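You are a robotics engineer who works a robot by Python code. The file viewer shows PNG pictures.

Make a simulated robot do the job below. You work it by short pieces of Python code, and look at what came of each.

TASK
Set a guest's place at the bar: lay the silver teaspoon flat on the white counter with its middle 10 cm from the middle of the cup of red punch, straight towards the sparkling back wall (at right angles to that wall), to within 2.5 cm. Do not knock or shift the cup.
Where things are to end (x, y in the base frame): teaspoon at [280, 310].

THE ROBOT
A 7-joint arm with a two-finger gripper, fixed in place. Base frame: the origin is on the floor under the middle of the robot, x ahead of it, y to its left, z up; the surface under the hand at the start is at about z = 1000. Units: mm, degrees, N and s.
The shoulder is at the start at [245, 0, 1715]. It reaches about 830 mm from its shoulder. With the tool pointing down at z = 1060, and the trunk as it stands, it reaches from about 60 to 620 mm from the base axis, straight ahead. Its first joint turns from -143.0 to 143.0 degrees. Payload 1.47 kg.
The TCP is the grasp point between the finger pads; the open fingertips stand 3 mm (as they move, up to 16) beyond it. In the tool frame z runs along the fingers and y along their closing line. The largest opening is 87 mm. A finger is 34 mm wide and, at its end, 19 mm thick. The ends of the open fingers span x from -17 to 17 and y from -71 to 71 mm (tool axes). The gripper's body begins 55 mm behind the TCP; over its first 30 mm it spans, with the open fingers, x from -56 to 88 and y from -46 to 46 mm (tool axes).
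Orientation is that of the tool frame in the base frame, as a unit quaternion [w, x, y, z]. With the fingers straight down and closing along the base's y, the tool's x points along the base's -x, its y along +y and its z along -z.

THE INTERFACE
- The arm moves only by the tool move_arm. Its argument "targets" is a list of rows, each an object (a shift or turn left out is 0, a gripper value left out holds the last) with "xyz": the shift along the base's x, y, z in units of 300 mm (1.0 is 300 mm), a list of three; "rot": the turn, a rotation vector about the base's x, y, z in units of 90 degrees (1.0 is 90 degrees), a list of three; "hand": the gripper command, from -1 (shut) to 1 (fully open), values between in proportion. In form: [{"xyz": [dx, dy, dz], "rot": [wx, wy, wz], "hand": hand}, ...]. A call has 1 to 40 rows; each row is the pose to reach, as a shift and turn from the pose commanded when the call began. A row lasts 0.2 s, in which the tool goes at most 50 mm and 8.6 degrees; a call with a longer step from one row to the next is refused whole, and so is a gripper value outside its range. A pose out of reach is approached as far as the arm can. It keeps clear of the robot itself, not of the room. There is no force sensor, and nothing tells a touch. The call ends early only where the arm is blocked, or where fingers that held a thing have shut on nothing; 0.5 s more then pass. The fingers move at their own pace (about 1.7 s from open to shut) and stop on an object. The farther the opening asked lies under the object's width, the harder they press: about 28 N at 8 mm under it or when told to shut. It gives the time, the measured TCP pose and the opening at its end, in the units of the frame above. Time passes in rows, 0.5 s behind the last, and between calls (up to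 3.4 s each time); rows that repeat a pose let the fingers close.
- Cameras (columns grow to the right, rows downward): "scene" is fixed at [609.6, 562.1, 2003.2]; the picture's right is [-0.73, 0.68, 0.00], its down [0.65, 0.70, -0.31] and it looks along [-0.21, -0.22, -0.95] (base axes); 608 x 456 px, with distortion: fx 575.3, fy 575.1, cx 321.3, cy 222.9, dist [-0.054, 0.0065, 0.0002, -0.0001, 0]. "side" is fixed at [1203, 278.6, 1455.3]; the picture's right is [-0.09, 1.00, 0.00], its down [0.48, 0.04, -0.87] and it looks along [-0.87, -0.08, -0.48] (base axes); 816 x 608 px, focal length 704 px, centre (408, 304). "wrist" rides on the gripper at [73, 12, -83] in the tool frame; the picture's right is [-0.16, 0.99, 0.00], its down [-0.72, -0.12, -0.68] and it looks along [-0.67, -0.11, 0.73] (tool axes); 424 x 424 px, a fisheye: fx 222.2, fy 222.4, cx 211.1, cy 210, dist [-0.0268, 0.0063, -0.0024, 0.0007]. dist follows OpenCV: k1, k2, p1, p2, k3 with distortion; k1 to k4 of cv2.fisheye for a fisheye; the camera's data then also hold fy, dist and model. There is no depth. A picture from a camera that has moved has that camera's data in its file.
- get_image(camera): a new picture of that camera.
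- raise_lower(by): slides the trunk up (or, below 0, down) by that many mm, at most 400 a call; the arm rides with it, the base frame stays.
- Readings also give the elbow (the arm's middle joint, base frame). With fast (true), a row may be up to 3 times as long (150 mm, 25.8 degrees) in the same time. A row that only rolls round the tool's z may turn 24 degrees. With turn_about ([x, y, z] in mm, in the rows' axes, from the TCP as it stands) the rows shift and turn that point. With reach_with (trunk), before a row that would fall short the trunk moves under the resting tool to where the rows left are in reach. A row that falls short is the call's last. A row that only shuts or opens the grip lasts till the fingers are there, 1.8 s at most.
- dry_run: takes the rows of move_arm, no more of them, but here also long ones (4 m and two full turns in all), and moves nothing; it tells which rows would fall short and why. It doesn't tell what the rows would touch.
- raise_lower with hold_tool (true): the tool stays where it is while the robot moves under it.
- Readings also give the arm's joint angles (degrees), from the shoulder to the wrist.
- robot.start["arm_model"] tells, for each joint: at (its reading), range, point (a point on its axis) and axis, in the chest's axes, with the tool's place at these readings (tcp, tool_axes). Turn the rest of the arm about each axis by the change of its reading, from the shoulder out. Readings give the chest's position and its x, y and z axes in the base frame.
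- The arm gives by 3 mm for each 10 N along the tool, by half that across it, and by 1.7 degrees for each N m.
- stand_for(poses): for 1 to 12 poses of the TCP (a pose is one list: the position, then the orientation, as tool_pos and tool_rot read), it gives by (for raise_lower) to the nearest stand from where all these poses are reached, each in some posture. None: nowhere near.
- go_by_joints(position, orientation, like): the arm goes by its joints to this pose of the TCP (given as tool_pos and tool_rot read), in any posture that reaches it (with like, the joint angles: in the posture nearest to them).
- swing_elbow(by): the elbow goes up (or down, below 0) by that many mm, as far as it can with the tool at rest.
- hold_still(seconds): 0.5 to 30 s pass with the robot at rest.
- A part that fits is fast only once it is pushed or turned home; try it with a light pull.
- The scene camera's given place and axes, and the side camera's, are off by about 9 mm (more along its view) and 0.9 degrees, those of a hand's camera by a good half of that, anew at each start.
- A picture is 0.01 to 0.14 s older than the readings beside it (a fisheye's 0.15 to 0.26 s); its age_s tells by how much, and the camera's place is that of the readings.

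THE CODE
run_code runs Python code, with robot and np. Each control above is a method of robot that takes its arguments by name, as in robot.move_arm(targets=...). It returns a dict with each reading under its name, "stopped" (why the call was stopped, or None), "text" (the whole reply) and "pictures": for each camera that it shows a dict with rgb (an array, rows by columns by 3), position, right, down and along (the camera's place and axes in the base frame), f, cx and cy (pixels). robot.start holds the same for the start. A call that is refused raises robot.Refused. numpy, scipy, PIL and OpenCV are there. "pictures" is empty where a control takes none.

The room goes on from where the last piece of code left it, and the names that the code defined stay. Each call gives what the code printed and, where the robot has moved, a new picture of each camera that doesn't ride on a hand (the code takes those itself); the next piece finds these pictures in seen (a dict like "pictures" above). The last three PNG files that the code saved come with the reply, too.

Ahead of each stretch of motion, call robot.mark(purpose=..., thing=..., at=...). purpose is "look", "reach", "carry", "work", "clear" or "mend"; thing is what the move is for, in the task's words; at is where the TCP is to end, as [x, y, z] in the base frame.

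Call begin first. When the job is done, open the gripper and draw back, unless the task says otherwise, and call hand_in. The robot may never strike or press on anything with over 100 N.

Request:
begin()

```text
The code runs in /workdir/runs/start0.
clock: 0.0
tool_pos: [189.8, 326.1, 1191.6]
tool_rot: [0.0, 0.001, 1.0, 0.0]
width: 86.6
joint angles: [-88.5, 5.4, -17.5, 26.0, -38.4, -39.1, 79.4]
elbow: [161.0, 170.7, 1377.7]
trunk travel left (down, up): [-1005.0, 235.0]
chest position: [-0.4, 0.7, 1630.3]
chest axes: [[1.0, 0.0004, 0.0], [-0.0004, 1.0, 0.0], [0.0, 0.0, 1.0]]
at 0 s; pictures: scene, side
```

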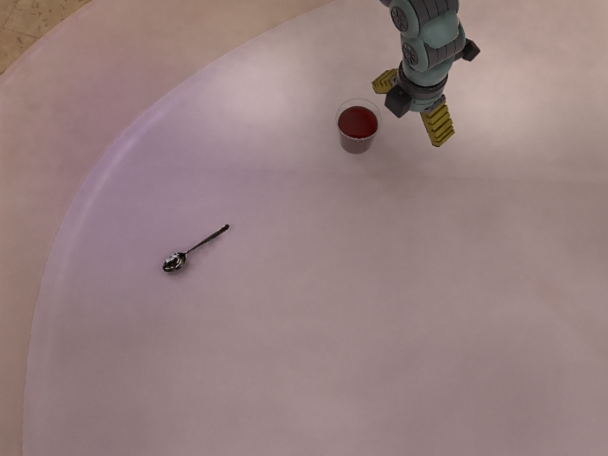

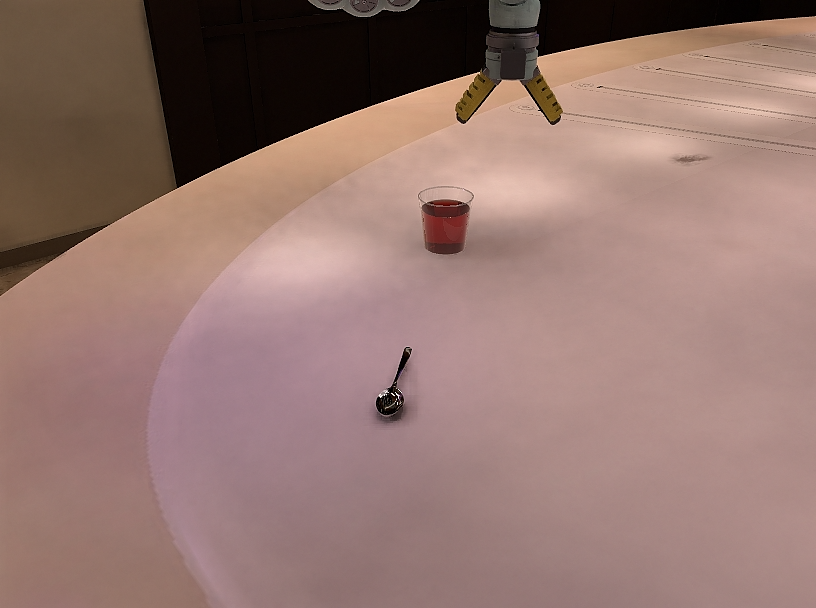

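```python
from PIL import Image
import cv2
print(robot.start.keys())
print(robot.start['arm_model'])
P={}
for c in ['scene','side','wrist']:
    r=robot.get_image(camera=c)
    P[c]=r['pictures'][c]
    print(c,{k:v for k,v in P[c].items() if k!='rgb'})
Image.fromarray(P['wrist']['rgb']).resize((848,848),Image.LANCZOS).save('w.png')
def crop(p,box,s,name):
    im=Image.fromarray(p['rgb']).crop(box); im=im.resize((im.width*s,im.height*s),Image.BICUBIC); im.save(name)
crop(P['scene'],(140,80,400,300),4,'a.png')
crop(P['side'],(340,160,520,440),4,'b.png')
```

```text
dict_keys(['stopped', 'text', 'clock', 'tool_pos', 'tool_rot', 'width', 'joint angles', 'elbow', 'trunk travel left (down, up)', 'chest position', 'chest axes', 'pictures', 'arm_model'])
{'at': [-88.5, 5.38, -17.52, 26.02, -38.42, -39.14, 79.44], 'range': [[-141.0, 141.0], [-24.0, 37.0], [-36.0, 36.0], [-17.0, 37.0], [-164.0, 164.0], [-39.0, 39.0], [-172.0, 172.0]], 'point': [[245.0, 0.0, 85.0], [245.3, 13.2, -92.9], [231.9, 39.0, -181.1], [161.9, 169.5, -252.8], [169.5, 210.5, -231.1], [191.2, 326.9, -254.8], [191.2, 326.9, -314.8]], 'axis': [[0.0, 0.0, -1.0], [2.999, -0.0783, 0.0], [-0.0501, -1.9205, -0.5559], [3.2903, 0.5527, -2.2064], [0.1625, 0.8724, 0.461], [2.9493, -0.5492, -0.0005], [-0.0001, 0.0003, -1.0]], 'slides': [False, False, False, False, False, False, False], 'tcp': [191.2, 326.9, -437.2], 'tool_axes': [[-1.0, -0.0001, 0.0001], [-0.0001, 1.0, 0.0003], [-0.0001, 0.0003, -1.0]]}
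scene {'position': array([ 609.6,  562.1, 2003.2]), 'right': array([-0.7346,  0.6785,  0.    ]), 'down': array([ 0.6461,  0.6995, -0.3054]), 'along': array([-0.2072, -0.2243, -0.9522]), 'f': 575.3, 'cx': 321.3, 'cy': 222.9, 'fy': 575.1, 'dist': array([-0.054 ,  0.0065,  0.0002, -0.0001,  0.    ]), 'model': 'radial', 'age_s': 0.042}
side {'position': array([1203. ,  278.6, 1455.3]), 'right': array([-0.0887,  0.9961,  0.    ]), 'down': array([ 0.4827,  0.043 , -0.8747]), 'along': array([-0.8713, -0.0776, -0.4846]), 'f': 703.8, 'cx': 408.0, 'cy': 304.0, 'age_s': 0.022}
wrist {'position': array([ 117.3,  337.9, 1275.9]), 'right': array([1.567e-01, 9.876e-01, 1.000e-04]), 'down': array([ 0.7242, -0.1149,  0.68  ]), 'along': array([ 0.6716, -0.1065, -0.7332]), 'f': 222.2, 'cx': 211.1, 'cy': 210.0, 'fy': 222.4, 'dist': array([-0.0268,  0.0063, -0.0024,  0.0007]), 'model': 'fisheye', 'age_s': 0.197}
at 0 s; pictures: w.png, a.png, b.png
```

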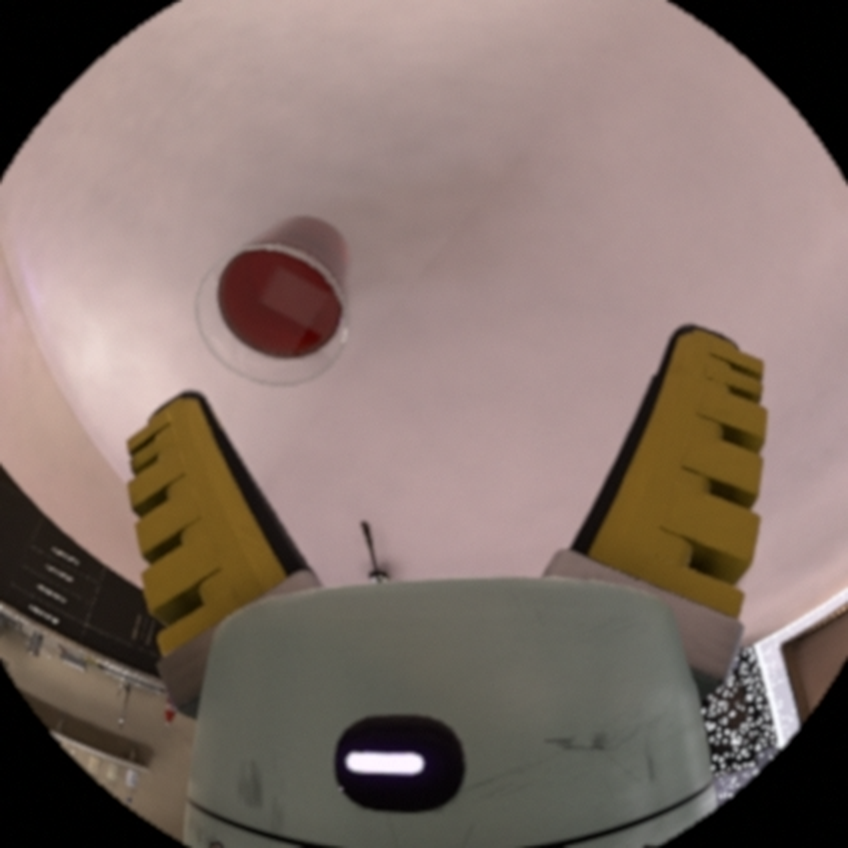

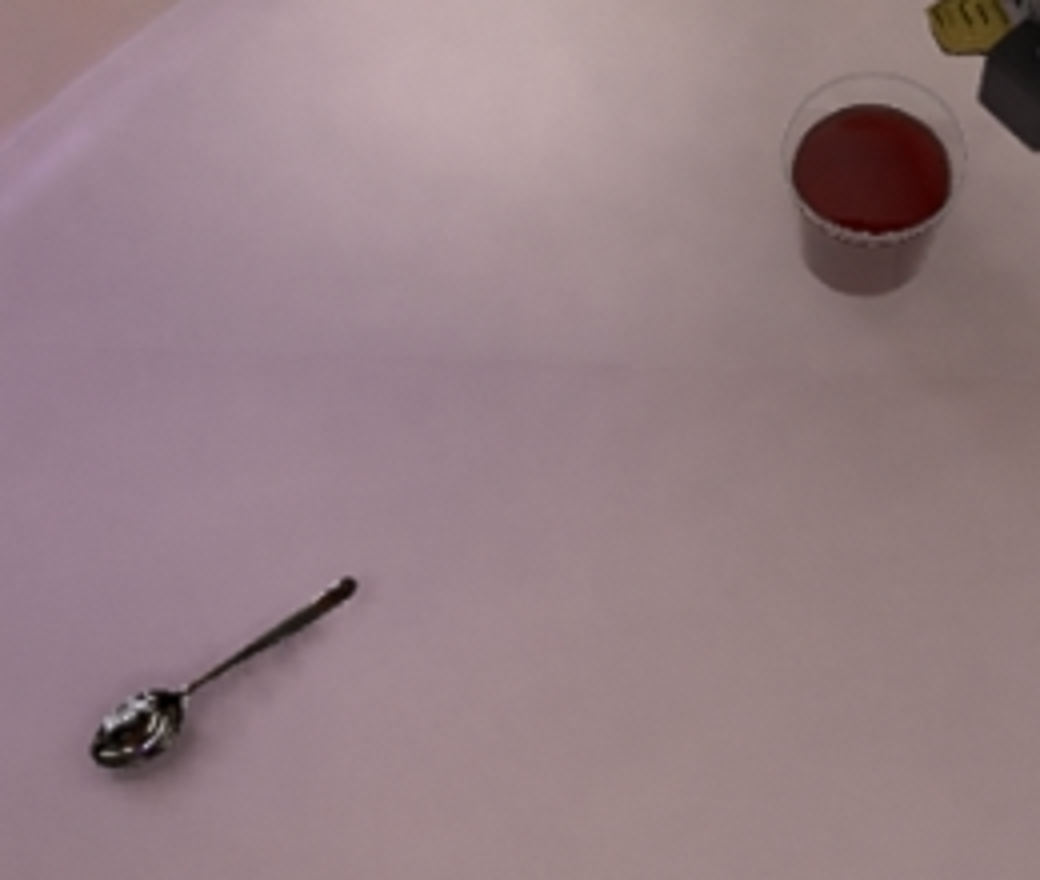

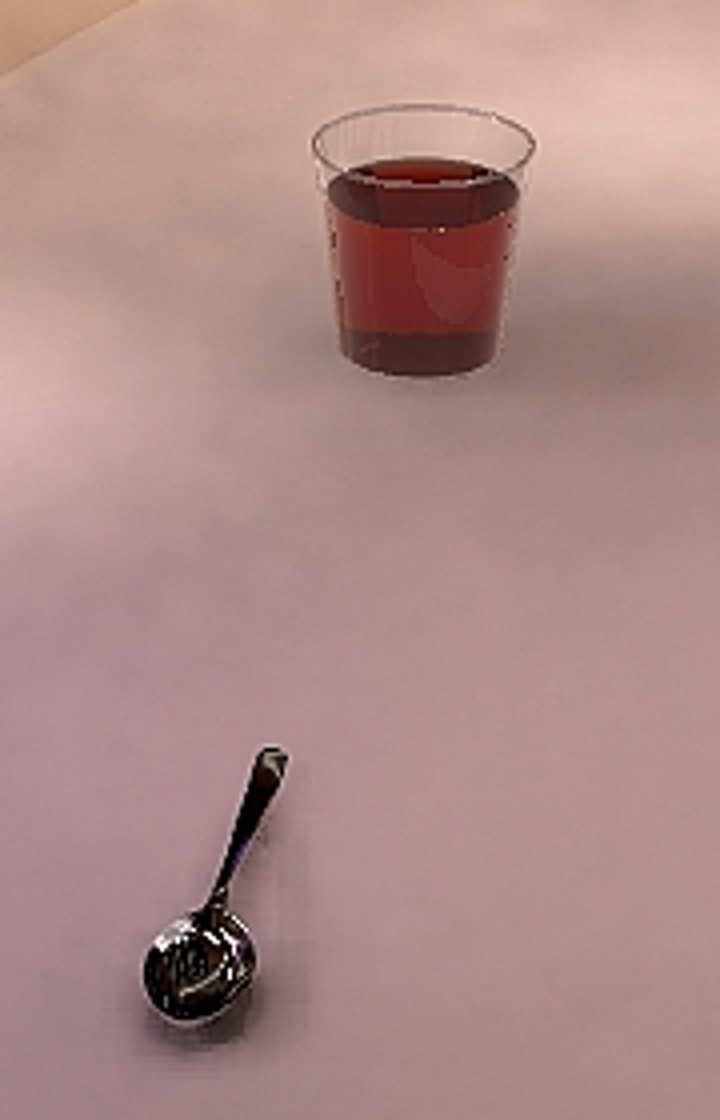

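```python
def ray(p,u,v):
    K=np.array([[p['f'],0,p['cx']],[0,p.get('fy',p['f']),p['cy']],[0,0,1.]])
    pt=np.array([[[u,v]]],float)
    if p.get('model')=='fisheye': n=cv2.fisheye.undistortPoints(pt,K,np.array(p['dist']))[0,0]
    elif 'dist' in p: n=cv2.undistortPoints(pt,K,np.array(p['dist']))[0,0]
    else: n=np.array([(u-p['cx'])/p['f'],(v-p['cy'])/p['f']])
    d=n[0]*p['right']+n[1]*p['down']+p['along']
    return np.array(p['position']),d/np.linalg.norm(d)
def onz(p,u,v,z):
    o,d=ray(p,u,v); return o+d*(z-o[2])/d[2]
def tri(*rs):
    A=np.zeros((3,3));b=np.zeros(3)
    for o,d in rs:
        M=np.eye(3)-np.outer(d,d);A+=M;b+=M@o
    x=np.linalg.solve(A,b)
    return x.round(1),[round(float(np.linalg.norm(np.cross(x-o,d))),1) for o,d in rs]
def proj(p,X):
    X=np.atleast_2d(X)-p['position']
    c=np.stack([X@p['right'],X@p['down'],X@p['along']],1)
    K=np.array([[p['f'],0,p['cx']],[0,p.get('fy',p['f']),p['cy']],[0,0,1.]])
    if p.get('model')=='fisheye': return cv2.fisheye.projectPoints(c[None],np.zeros(3),np.zeros(3),K,np.array(p['dist']))[0][0]
    return cv2.projectPoints(c,np.zeros(3),np.zeros(3),K,np.array(p.get('dist',np.zeros(5))))[0][:,0]
sc=lambda x,y:(140+x/4-.5,80+y/4-.5)
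sd=lambda x,y:(340+x/4-.5,160+y/4-.5)
wr=lambda x,y:(x/2-.5,y/2-.5)
S,D,W=P['scene'],P['side'],P['wrist']
print('handle end',tri(ray(S,*sc(356,580)),ray(D,*sd(274,746))), tri(ray(S,*sc(356,580)),ray(D,*sd(274,746)),ray(W,*wr(364,521))))
print('neck',tri(ray(S,*sc(186,692)),ray(D,*sd(216,903))))
print('bowl tip',tri(ray(S,*sc(94,758)),ray(D,*sd(186,1027))))
print('rim',tri(ray(S,*sc(874,157)),ray(D,*sd(424,145))),tri(ray(S,*sc(874,157)),ray(D,*sd(424,145)),ray(W,*wr(272,314))))
print('liq',tri(ray(S,*sc(871,170)),ray(D,*sd(423,193))),tri(ray(S,*sc(871,170)),ray(D,*sd(423,193)),ray(W,*wr(280,303))))
print('base',tri(ray(S,*sc(865,238)),ray(D,*sd(420,347))))
for z in (1000,1010):
  print(onz(S,*sc(356,580),z),onz(D,*sd(274,746),z),onz(W,*wr(364,521),z))
  print(onz(S,*sc(94,758),z),onz(D,*sd(186,1027),z))
  print(onz(S,*sc(865,238),z),onz(D,*sd(420,347),z))
t=np.array(robot.start['tool_pos'])
for p in (S,D,W): print(proj(p,[t+[0,-55,-3],t+[0,55,-3]]))
crop(S,(350,0,500,160),6,'a.png');crop(D,(440,0,580,140),6,'b.png')
```

```text
handle end (array([ 519.9,  218.6, 1019.7]), [0.9, 0.9]) (array([ 510.6,  213.8, 1006.1]), [8.3, 7.3, 7.2])
neck (array([ 609. ,  210.9, 1027.7]), [0.3, 0.3])
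bowl tip (array([ 657.6,  207.4, 1025.7]), [1.0, 1.0])
rim (array([ 233.9,  248.9, 1097.4]), [2.2, 2.2]) (array([ 216.9,  245.2, 1083.8]), [11.0, 7.8, 8.1])
liq (array([ 232. ,  247.7, 1078.8]), [0.8, 0.8]) (array([ 217.7,  244.5, 1067.1]), [9.1, 6.3, 6.8])
base (array([ 233.6,  249.4, 1017.3]), [2.2, 2.2])
[ 518.28895579  212.68199472 1000.        ] [ 488.41605268  214.95798215 1000.        ] [ 508.38988197  209.68897466 1000.        ]
[ 658.70807642  196.98504502 1000.        ] [ 625.55331402  204.27711579 1000.        ]
[ 227.53618813  246.18128272 1000.        ] [ 193.30140126  246.09881256 1000.        ]
[ 519.1991536   216.16502906 1010.        ] [ 504.11084617  216.35578619 1010.        ] [ 494.21482282  214.33598536 1010.        ]
[ 658.2185621   200.62454816 1010.        ] [ 638.2360877   205.90950946 1010.        ]
[ 231.34463921  249.33039274 1010.        ] [ 215.47795735  246.81265371 1010.        ]
[[389.79923568  83.40279044]
 [439.0425528  128.3615545 ]]
[[465.2700923  125.99609448]
 [542.55890989 127.79825634]]
[[116.50778467 211.41413698]
 [313.14684372 187.64372453]]
at 0 s; pictures: a.png, b.png
```

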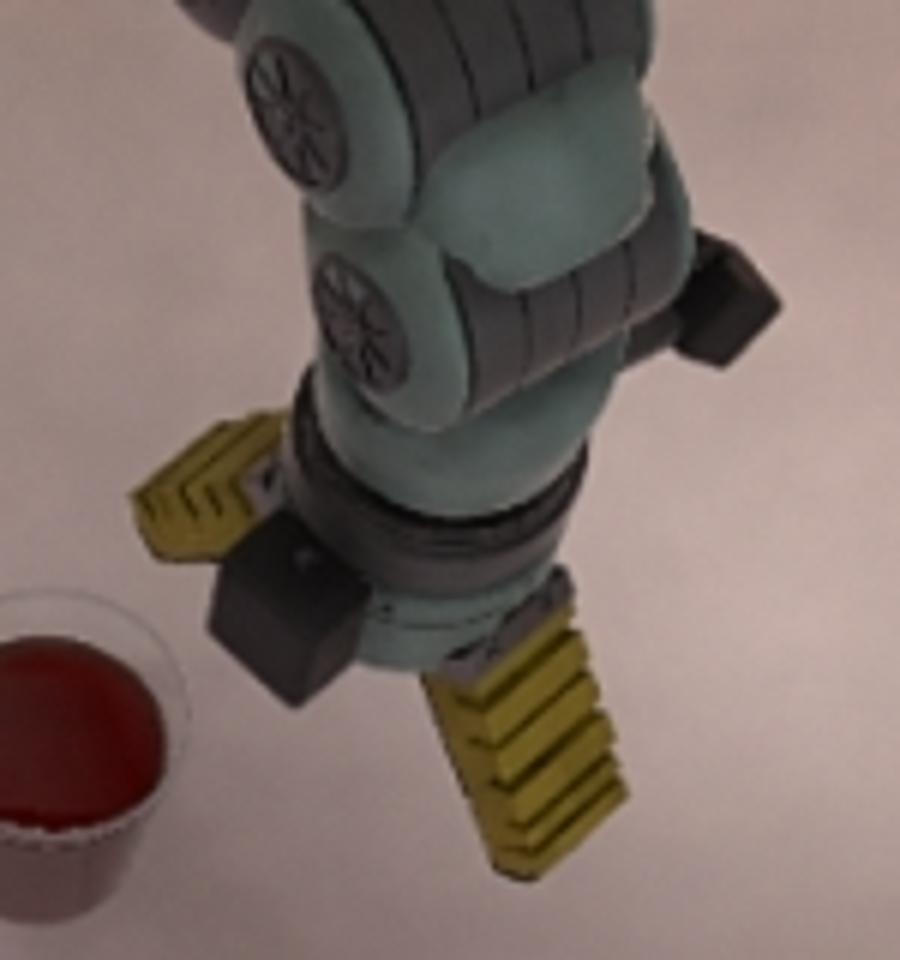

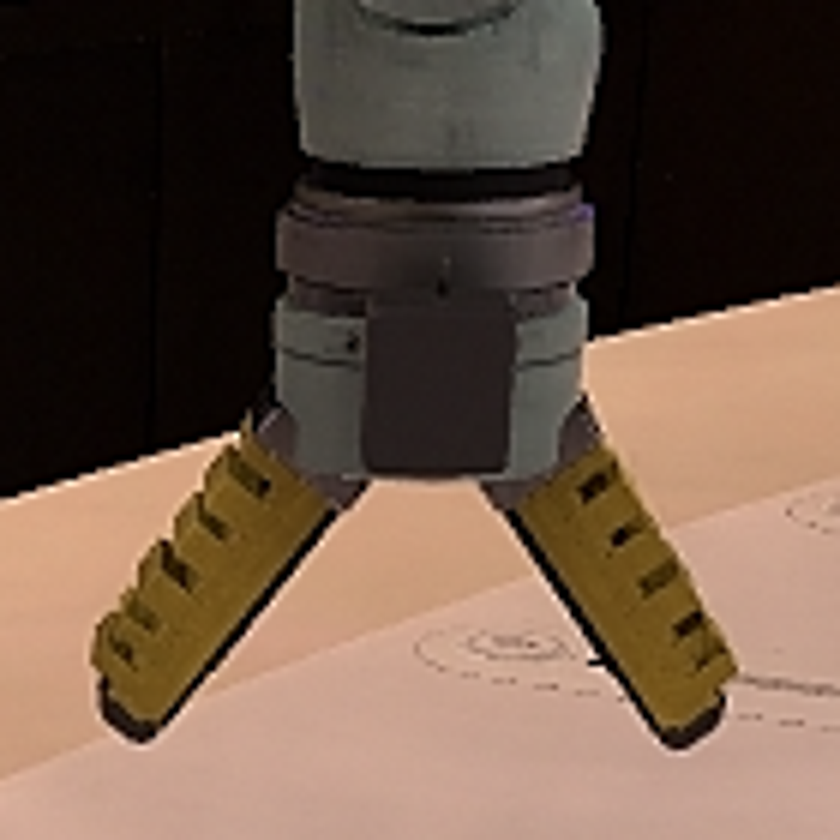

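```python
from scipy.spatial.transform import Rotation as R
def quat(Rm):
    q=Rm.as_quat(); return [float(q[3]),*map(float,q[:3])]
R0=R.from_quat([0,1,0,0])
def ori(yaw): return R.from_euler('z',yaw,degrees=True)*R0
poses=[[572,207,1017,*quat(ori(-5))],[572,207,1080,*quat(ori(-5))],[280,310,1017,*quat(ori(-43))],[280,310,1130,*quat(ori(-43))]]
print(robot.stand_for(poses=poses))
for p in poses: print(robot.stand_for(poses=[p])['text'])
t0=np.array(robot.start['tool_pos'])
def row(p,yaw,base=t0,yaw0=0,hand=None):
    d={'xyz':list(map(float,(np.array(p)-base)/300)),'rot':[0,0,(yaw-yaw0)/90]}
    if hand is not None:d['hand']=hand
    return d
print(robot.dry_run(targets=[row([380,290,1160],-2),row([572,207,1080],-5),row([572,207,1017],-5),row([572,207,1070],-5),row([400,300,1070],-30),row([280,310,1050],-43),row([280,310,1017],-43),row([280,310,1150],-43)])['text'])
```

```text
{'stopped': None, 'text': 'by: -100.0', 'by': -100.0, 'pictures': {}}
by: -200.0
by: -200.0
by: -100.0
by: 0.0
would fall short: row 3, 4 (row 3: the arm can't take that pose from this posture; short by 42.0 mm and 0.0 degrees; another posture of the arm reaches the last pose; with reach_with the robot looks for a place from which the rows are in reach)
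at 0 s; pictures: scene, side
```

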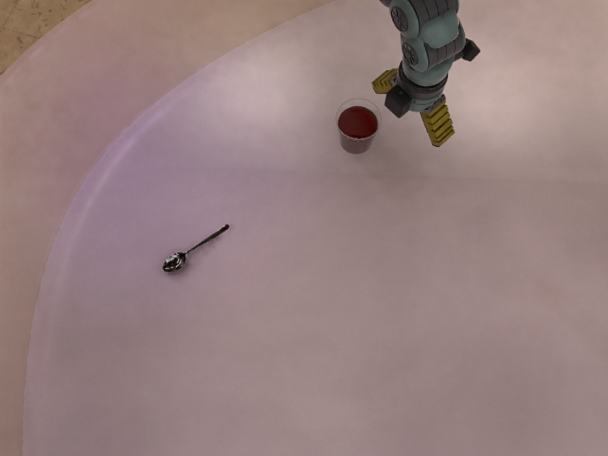

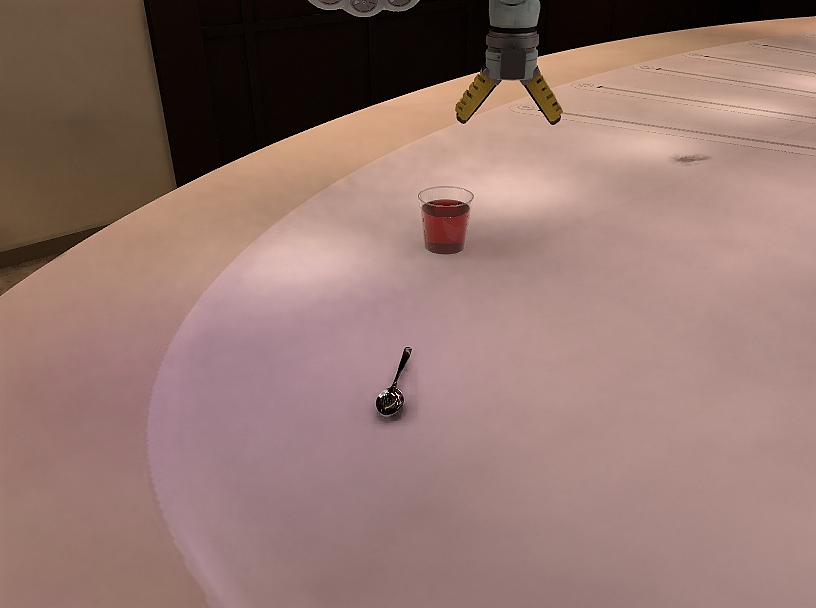

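```python
def ease(n):
    s=np.arange(1,n+1)/n
    return 0.6*(3*s**2-2*s**3)+0.4*s
def bez(pts,s):
    pts=[np.array(p,float) for p in pts]
    while len(pts)>1: pts=[a*(1-s)+b*s for a,b in zip(pts,pts[1:])]
    return pts[0]
goal=[570,207,1180]
rows=[row(bez([t0,[400,320,1190],goal],s),-5*s,hand=float(1-1.15*s)) for s in ease(12)]
print(robot.dry_run(targets=rows)['text'])
print(np.linalg.norm(np.diff([[0,0,0]]+[r['xyz'] for r in rows],axis=0),axis=1)*300)
```

```text
every row is in reach
[18.9107932  27.38841334 33.93444005 38.63642157 41.61703402 42.99521114
 42.85256617 41.21246691 38.03670697 33.2405175  26.72201654 18.39875804]
at 0 s; pictures: scene, side
```

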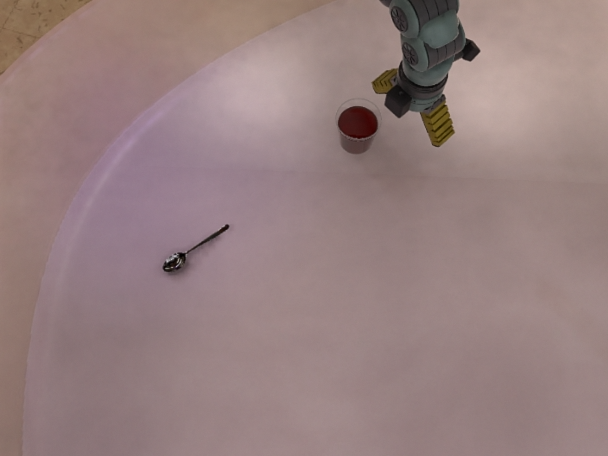

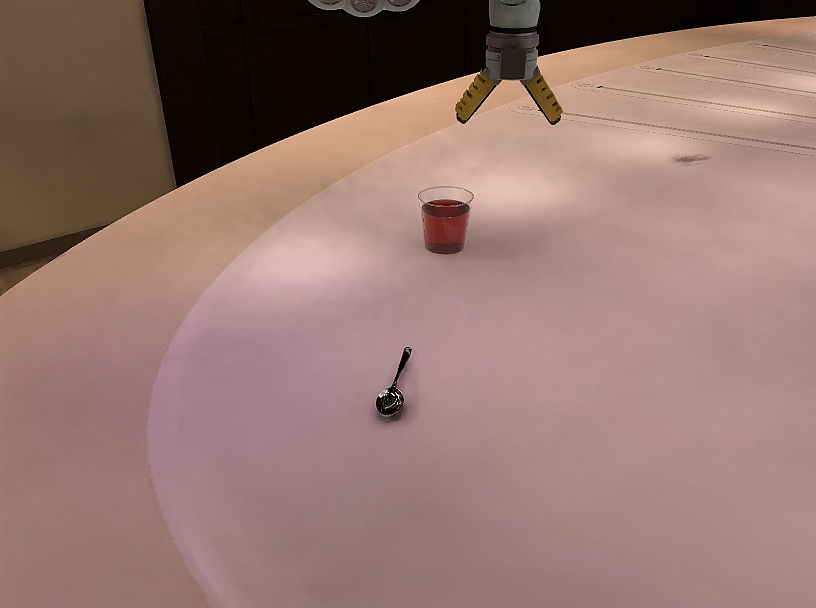

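```python
robot.mark(purpose='reach',thing='silver teaspoon',at=[570,207,1018])
r=robot.move_arm(targets=rows); print(r['text'])
cmd=np.array(goal,float); cyaw=-5
R1=r
P1={c:robot.get_image(camera=c)['pictures'][c] for c in ['wrist','scene','side']}
Image.fromarray(P1['wrist']['rgb']).resize((848,848),Image.LANCZOS).save('w.png')
```

```text
clock: 2.9
tool_pos: [571.9, 206.8, 1180.4]
tool_rot: [-0.003, 0.045, 0.999, -0.001]
width: 38.8
joint angles: [-5.6, 9.7, -22.4, 17.0, -39.1, -34.3, 26.3]
elbow: [417.9, 147.2, 1397.3]
joints allow a turn about the tool's z of: [140.0, -200.0]
trunk travel left (down, up): [-1005.0, 235.0]
chest position: [1.1, 0.2, 1629.9]
chest axes: [[1.0, 0.0, 0.0], [0.0, 1.0, 0.0], [0.0, 0.0, 1.0]]
at 3 s; pictures: scene, side, w.png
```

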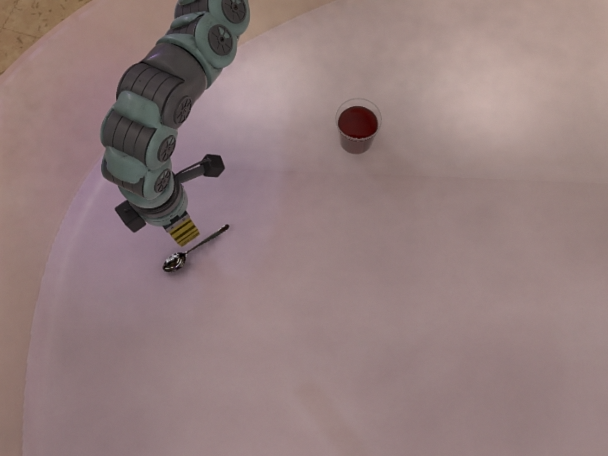

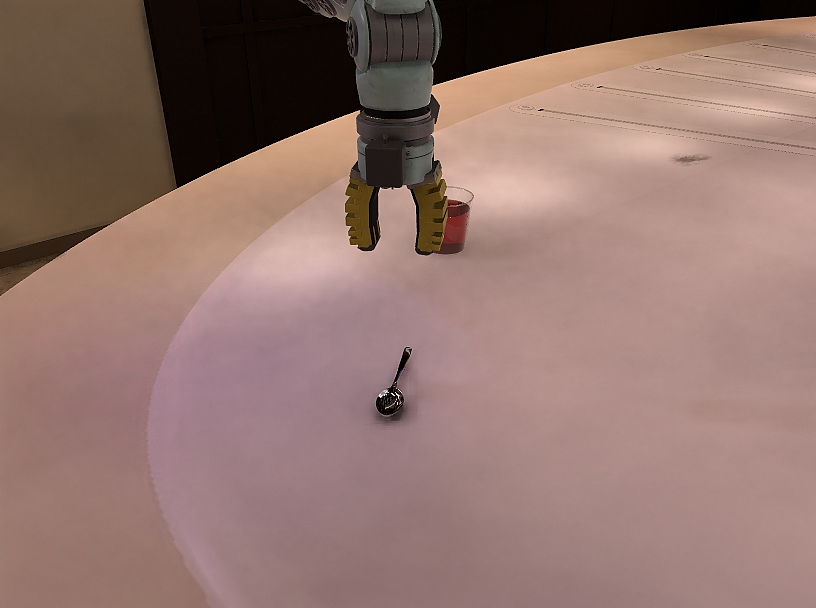

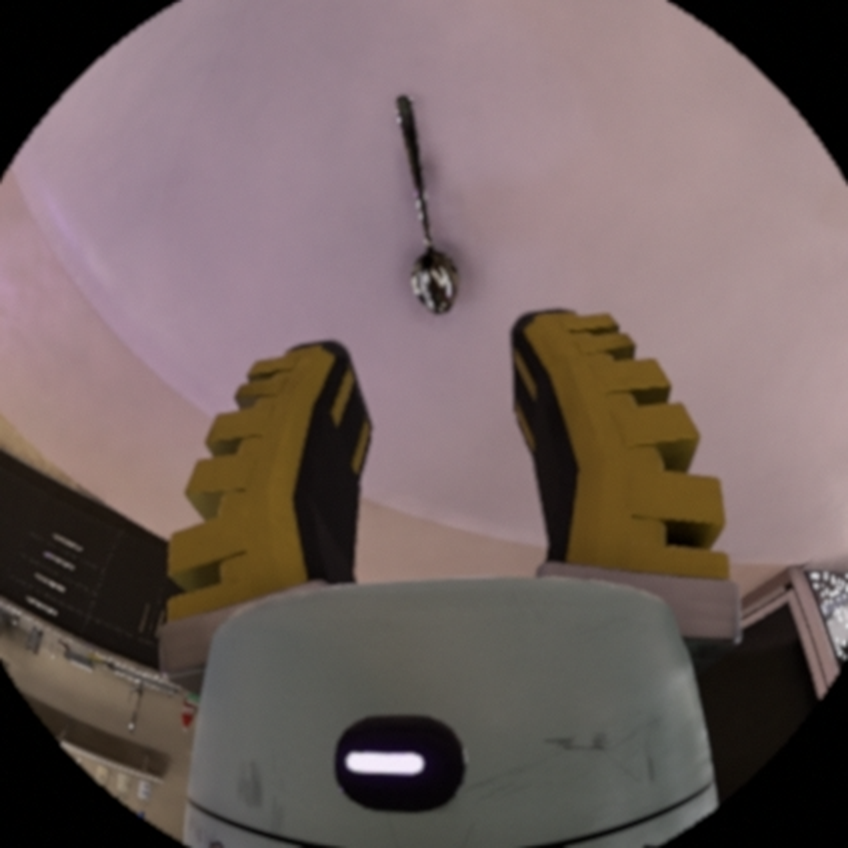

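```python
r=robot.raise_lower(by=-100); print(r['text'])
cmd=cmd+[0,0,-100]
R2=r
P2={c:robot.get_image(camera=c)['pictures'][c] for c in ['wrist','scene','side']}
Image.fromarray(P2['wrist']['rgb']).resize((848,848),Image.LANCZOS).save('w.png')
crop(P1['wrist'],(140,30,300,200),6,'a.png')
crop(P2['wrist'],(140,30,300,230),6,'b.png')
```

```text
clock: 5.4
tool_pos: [572.0, 206.8, 1081.4]
tool_rot: [-0.001, 0.045, 0.999, -0.001]
width: 38.8
joint angles: [-6.2, 9.7, -22.1, 17.2, -38.7, -34.4, 26.3]
elbow: [419.8, 147.9, 1297.9]
trunk travel left (down, up): [-905.0, 335.0]
chest position: [-0.2, -0.0, 1530.7]
chest axes: [[1.0, 0.0, 0.0], [0.0, 1.0, 0.0], [0.0, 0.0, 1.0]]
at 5 s; pictures: scene, side, w.png, a.png, b.png
```

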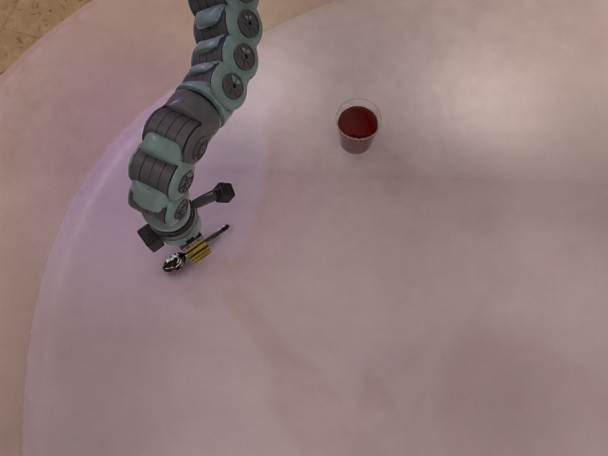

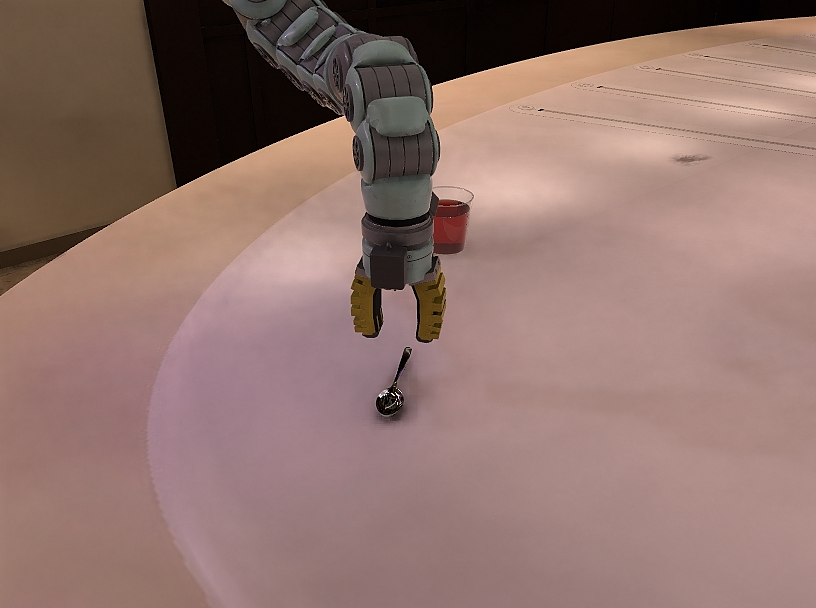

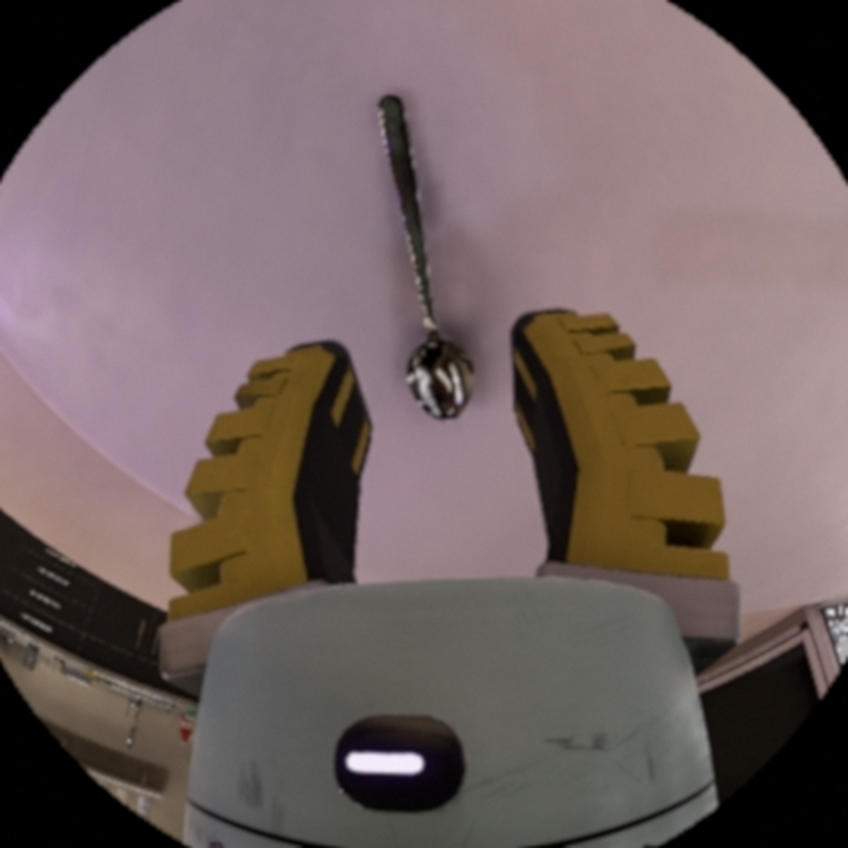

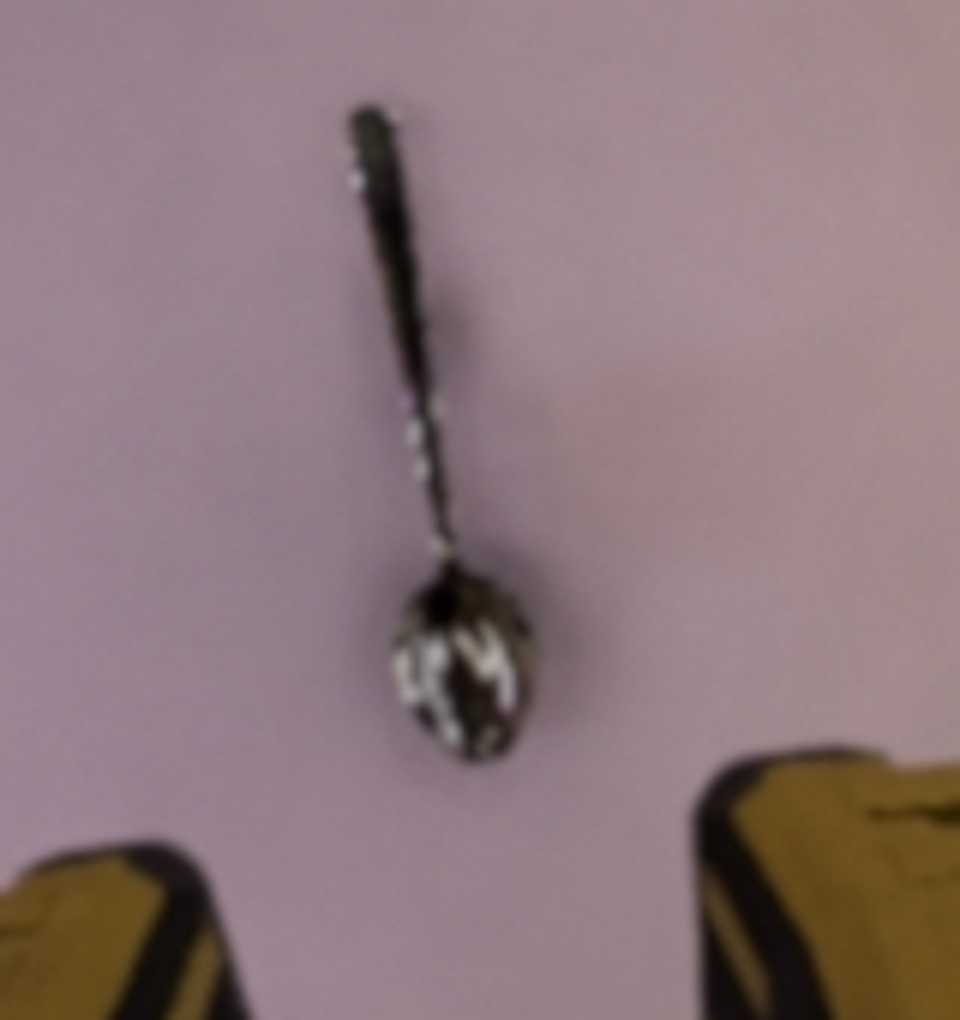

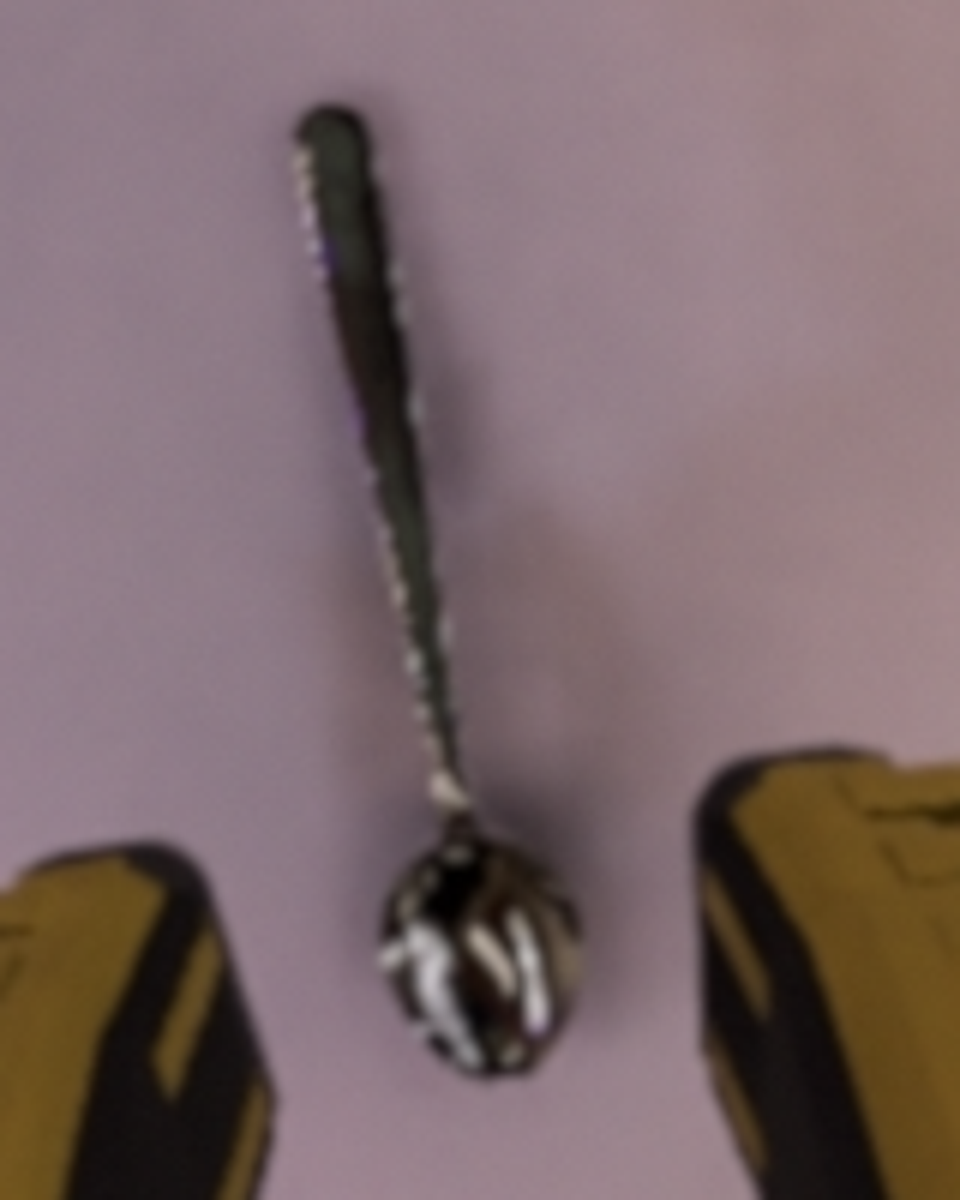

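```python
w6=lambda x,y:(140+x/6-.5,30+y/6-.5)
W1,W2=P1['wrist'],P2['wrist']
print('end',tri(ray(W1,*w6(367,103)),ray(W2,*w6(327,103)),ray(W,*wr(364,521))))
print('neck',tri(ray(W1,*w6(449,566)),ray(W2,*w6(460,836))))
print('tip',tri(ray(W1,*w6(479,764)),ray(W2,*w6(498,1079))))
for z in (1000,1010): print(z,onz(W2,*w6(327,103),z),onz(W2,*w6(414,580),z),onz(W2,*w6(460,836),z),onz(W2,*w6(498,1079),z))
crop(P1['side'],(330,130,470,270),7,'a.png')
crop(P2['side'],(330,230,470,430),7,'b.png')
crop(P2['scene'],(130,170,250,290),8,'c.png')
```

```text
end (array([ 497.4,  213.2, 1007.7]), [0.6, 0.5, 0.1])
neck (array([ 589.2,  205.2, 1019.2]), [0.6, 0.6])
tip (array([ 636.5,  200. , 1013.9]), [0.5, 0.5])
1000 [ 497.19057064  213.10935811 1000.        ] [ 560.86124508  206.89010691 1000.        ] [ 601.15774332  203.27891029 1000.        ] [ 649.30206636  198.3332871  1000.        ]
1010 [ 497.34339825  213.8091536  1010.        ] [ 557.13644331  207.96866313 1010.        ] [ 594.97883081  204.57739322 1010.        ] [ 640.19110007  199.93296511 1010.        ]
at 5 s; pictures: a.png, b.png, c.png
```

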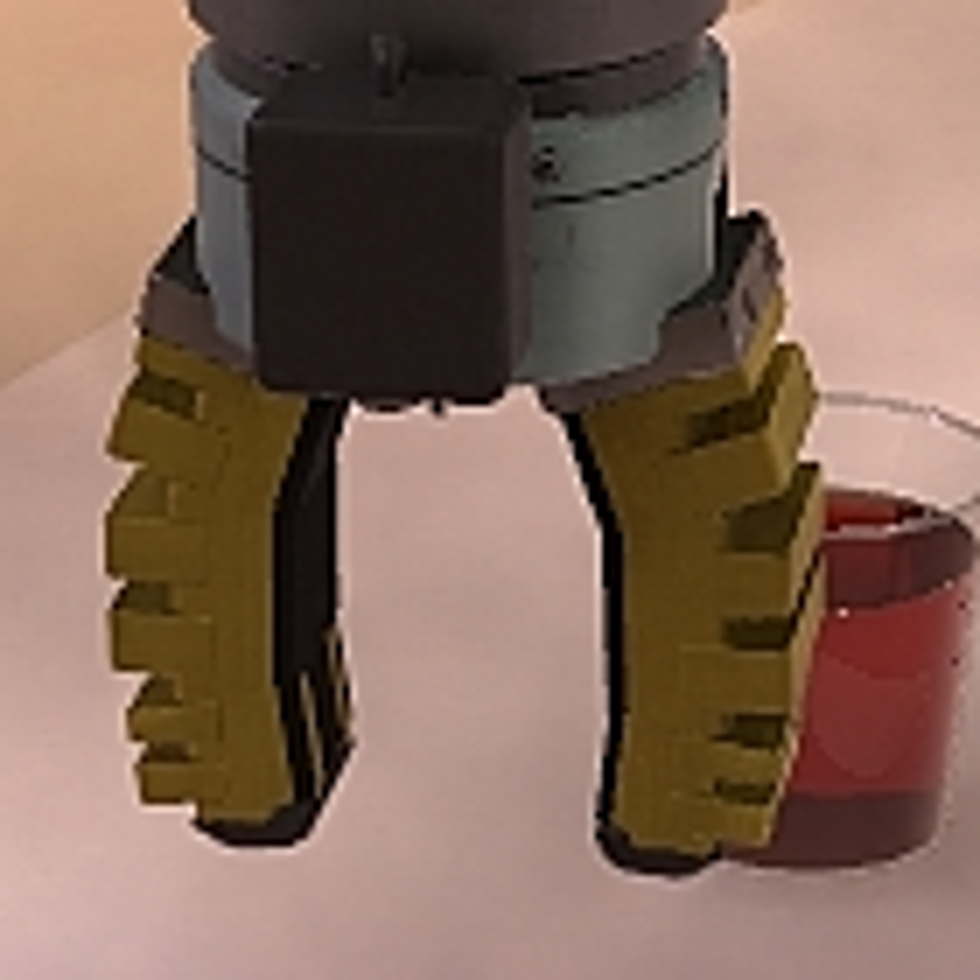

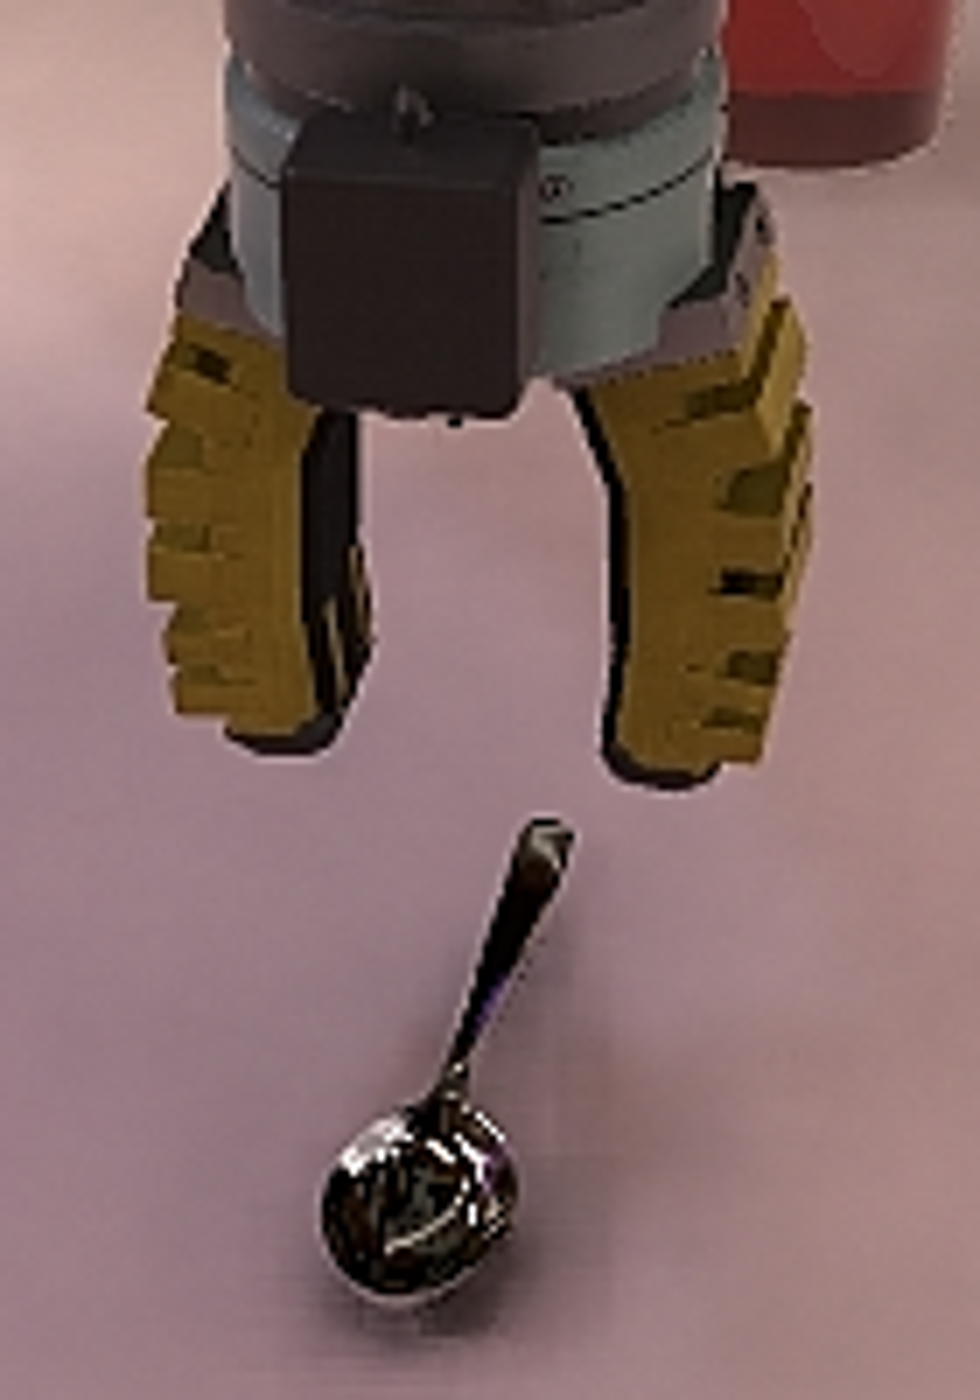

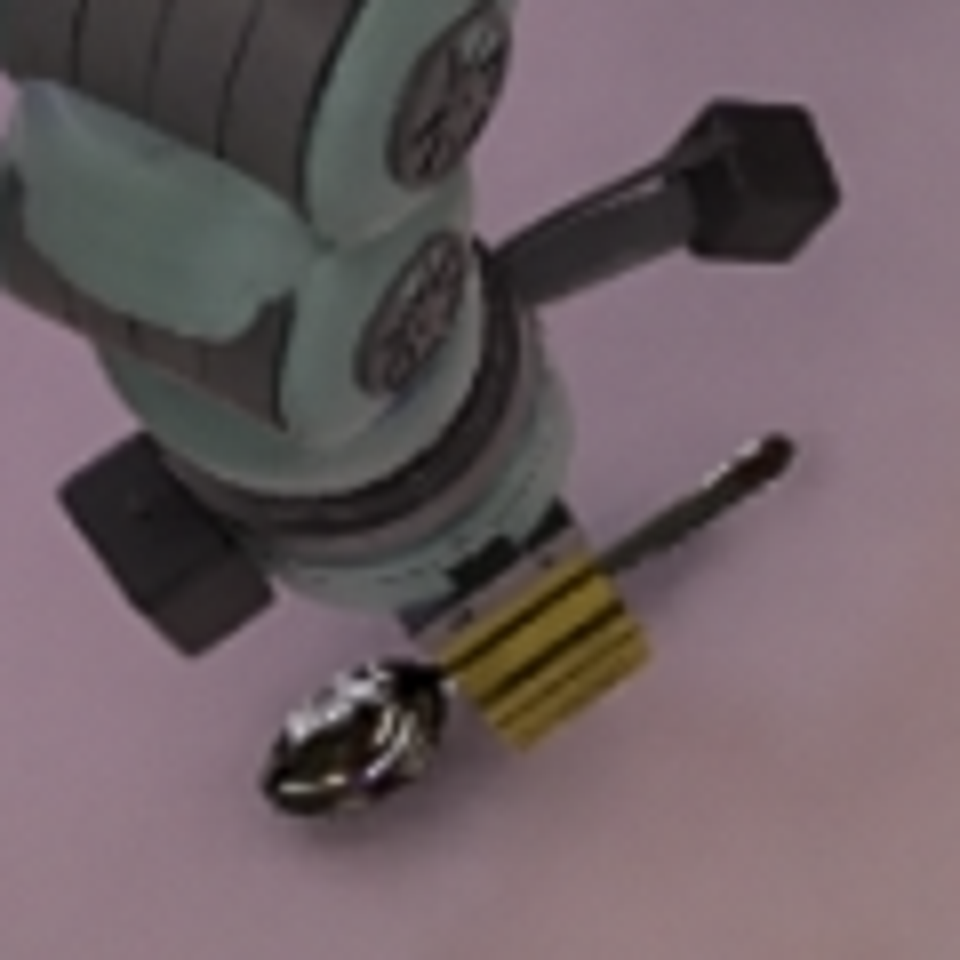

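```python
from scipy.optimize import least_squares
def cr(x0,y0,s): return lambda x,y:(x0+x/s-.5,y0+y/s-.5)
d0,d1,d2=cr(440,0,6),cr(330,130,7),cr(330,230,7); s0,s2=cr(350,0,6),cr(130,170,8)
def pose(r):
    q=r['tool_rot']; return np.array(r['tool_pos']),R.from_quat([*q[1:],q[0]])
T=[pose(robot.start),pose(R1),pose(R2)]
def adj(p,e):
    M=np.stack([p['right'],p['down'],p['along']],1); q=dict(p)
    q['position']=p['position']+M@e[:3]; M2=M@R.from_rotvec(np.radians(e[3:])).as_matrix()
    q['right'],q['down'],q['along']=M2.T; return q
wobs={'end':[('S',S,sc(356,580)),('D',D,sd(274,746)),('W',W,wr(364,521)),('W',W1,w6(367,103)),('W',W2,w6(327,103))],
'neck':[('S',S,sc(184,694)),('D',D,sd(215,906)),('W',W1,w6(449,566)),('W',W2,w6(460,836))],
'tip':[('S',S,sc(94,758)),('D',D,sd(184,1025)),('W',W1,w6(479,764)),('W',W2,w6(498,1079))],
'rim':[('S',S,sc(874,157)),('D',D,sd(424,145)),('W',W,wr(272,314))],
'liq':[('S',S,sc(871,170)),('D',D,sd(423,193)),('W',W,wr(280,303))],
'base':[('S',S,sc(865,238)),('D',D,sd(420,346)),('W',W,wr(305,256))]}
names=list(wobs)
X0=[[497,213,1005],[589,205,1015],[636,200,1012],[215,242,1083],[215,242,1065],[215,242,1000]]
def tobs(k):
    a,b,c,zt,bx,by,bz0,bz1,hw=k
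    return [('D',D,1,[-hw,-a,b],d1(140,802)),('D',D,1,[-hw,a,b],d1(768,845)),('D',D,2,[-hw,-a,b],d2(176,712)),('D',D,2,[-hw,a,b],d2(760,763)),
    ('S',S,2,[-hw,a,b],s2(526,752)),('S',S,2,[hw,a,b],s2(655,660)),('W',W2,2,[hw,a,b],wr(610,314)),('W',W2,2,[hw,-a,b],wr(252,362)),
    ('D',D,1,[-15,-c,zt],d1(265,847)),('D',D,1,[-15,c,zt],d1(668,878)),('D',D,2,[-15,-c,zt],d2(290,755)),('D',D,2,[-15,c,zt],d2(665,792)),
    ('W',W2,2,[15,c,zt],w6(800,748)),('W',W2,2,[15,-c,zt],w6(110,843)),
    ('D',D,0,[bx,-by,bz0],d0(362,472)),('D',D,0,[bx,by,bz0],d0(510,475)),('D',D,1,[bx,-by,bz0],d1(258,388)),('D',D,1,[bx,by,bz0],d1(503,403)),('D',D,2,[bx,-by,bz0],d2(290,402)),('D',D,2,[bx,by,bz0],d2(518,419)),
    ('D',D,1,[bx,-by,bz1],d1(248,125)),('D',D,1,[bx,by,bz1],d1(505,135)),('D',D,2,[bx,-by,bz1],d2(283,175)),('D',D,2,[bx,by,bz1],d2(522,188)),
    ('S',S,2,[bx,-by,bz1],s2(58,493)),('S',S,2,[bx,by,bz1],s2(135,600)),('S',S,2,[bx,by,bz0],s2(190,657)),
    ('S',S,0,[bx,-by,bz1],s0(222,560)),('S',S,0,[bx,by,bz0],s0(297,707)),('S',S,0,[bx,-by,bz0],s0(208,625))]
def res(x):
    E={'S':x[:6],'D':x[6:12],'W':x[12:18]}; k=x[18:27]; X=x[27:].reshape(-1,3); out=[]
    for n,Xi in zip(names,X):
        for c,p,uv in wobs[n]: out+=list((proj(adj(p,E[c]),Xi)[0]-uv)/(0.6 if n in('end','tip') else 1.2))
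    for c,p,i,pt,uv in tobs(k): out+=list((proj(adj(p,E[c]),T[i][0]+T[i][1].apply(pt))[0]-uv)/(1.5 if c=='W' else 1.0))
    out+=list(x[:6]/[6,6,10,.6,.6,.6])+list(x[6:12]/[6,6,10,.6,.6,.6])+list(x[12:18]/[3,3,5,.35,.35,.35])
    out+=[(k[3]-15)/1.5,(k[4]+56)/1,(k[8]-17)/.5]+list((X[3,:2]-X[4,:2])/.5)+list((X[3,:2]-X[5,:2])/.5)
    return np.array(out)
x0=np.r_[np.zeros(18),[42,10,27,16,-56,15,-55,-88,17],np.ravel(X0)]
sol=least_squares(res,x0); x=sol.x; sig=np.sqrt(np.diag(np.linalg.inv(sol.jac.T@sol.jac)))
np.set_printoptions(suppress=True,precision=2)
print(sol.cost,len(sol.fun),np.abs(sol.fun).max());print(x[:18].reshape(3,6));print(x[18:27]);print(dict(zip(names,x[27:].reshape(-1,3))));print(sig[27:].reshape(-1,3))
```

```text
20.206273831208176 129 1.4449970758973336
[[ 0.35 -3.13 12.53  0.59  0.43 -0.02]
 [-6.06 -3.26  5.27 -0.45 -0.03  0.69]
 [-3.25  1.01  5.88  0.05  0.15  0.12]]
[  43.65    7.42   28.55   14.69  -55.98   15.27  -67.94 -101.13   16.93]
{'end': array([ 501.21,  209.58, 1003.96]), 'neck': array([ 593.94,  201.46, 1013.44]), 'tip': array([ 640.29,  197.03, 1010.14]), 'rim': array([ 212.35,  241.75, 1081.31]), 'liq': array([ 212.5 ,  241.69, 1065.25]), 'base': array([ 212.29,  241.72, 1001.25])}
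[[0.76 0.5  1.77]
 [0.92 0.74 1.91]
 [0.68 0.51 1.61]
 [0.98 0.87 2.12]
 [1.01 0.9  2.18]
 [1.04 0.92 2.42]]
at 5 s; pictures: none, as the robot has not moved
```

```python
E={'scene':x[:6].copy(),'side':x[6:12].copy(),'wrist':x[12:18].copy()}
cmd=np.array([571.7,206.9,1081.0])
g=np.array([569,203.5,1019.5])
rows=[row(bez([cmd,[569,203.5,1050],g],s),-5,cmd,-5) for s in ease(5)]
rows+=[row(g,-5,cmd,-5,hand=-1)]
dr=robot.dry_run(targets=rows)['text'];print(dr)
if dr.startswith('every'):
    robot.mark(purpose='reach',thing='silver teaspoon',at=g.tolist())
    r=robot.move_arm(targets=rows); print(r['text']); cmd=g; R3=r
    P3={c:robot.get_image(camera=c)['pictures'][c] for c in ['wrist','scene','side']}
    Image.fromarray(P3['wrist']['rgb']).resize((848,848),Image.LANCZOS).save('w.png')
    crop(P3['side'],(330,290,470,430),7,'b.png')
```

```text
every row is in reach
clock: 8.3
tool_pos: [568.9, 203.3, 1019.5]
tool_rot: [-0.001, 0.045, 0.999, -0.001]
width: 0.1
joint angles: [-1.9, 10.3, -19.7, 11.9, -33.1, -28.7, 32.5]
elbow: [431.4, 132.3, 1274.0]
joints allow a turn about the tool's z of: [140.0, -230.0]
trunk travel left (down, up): [-905.0, 335.0]
chest position: [-0.1, -0.0, 1530.8]
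chest axes: [[1.0, 0.0, 0.0003], [0.0, 1.0, 0.0001], [-0.0003, -0.0001, 1.0]]
at 8 s; pictures: scene, side, w.png, b.png
```

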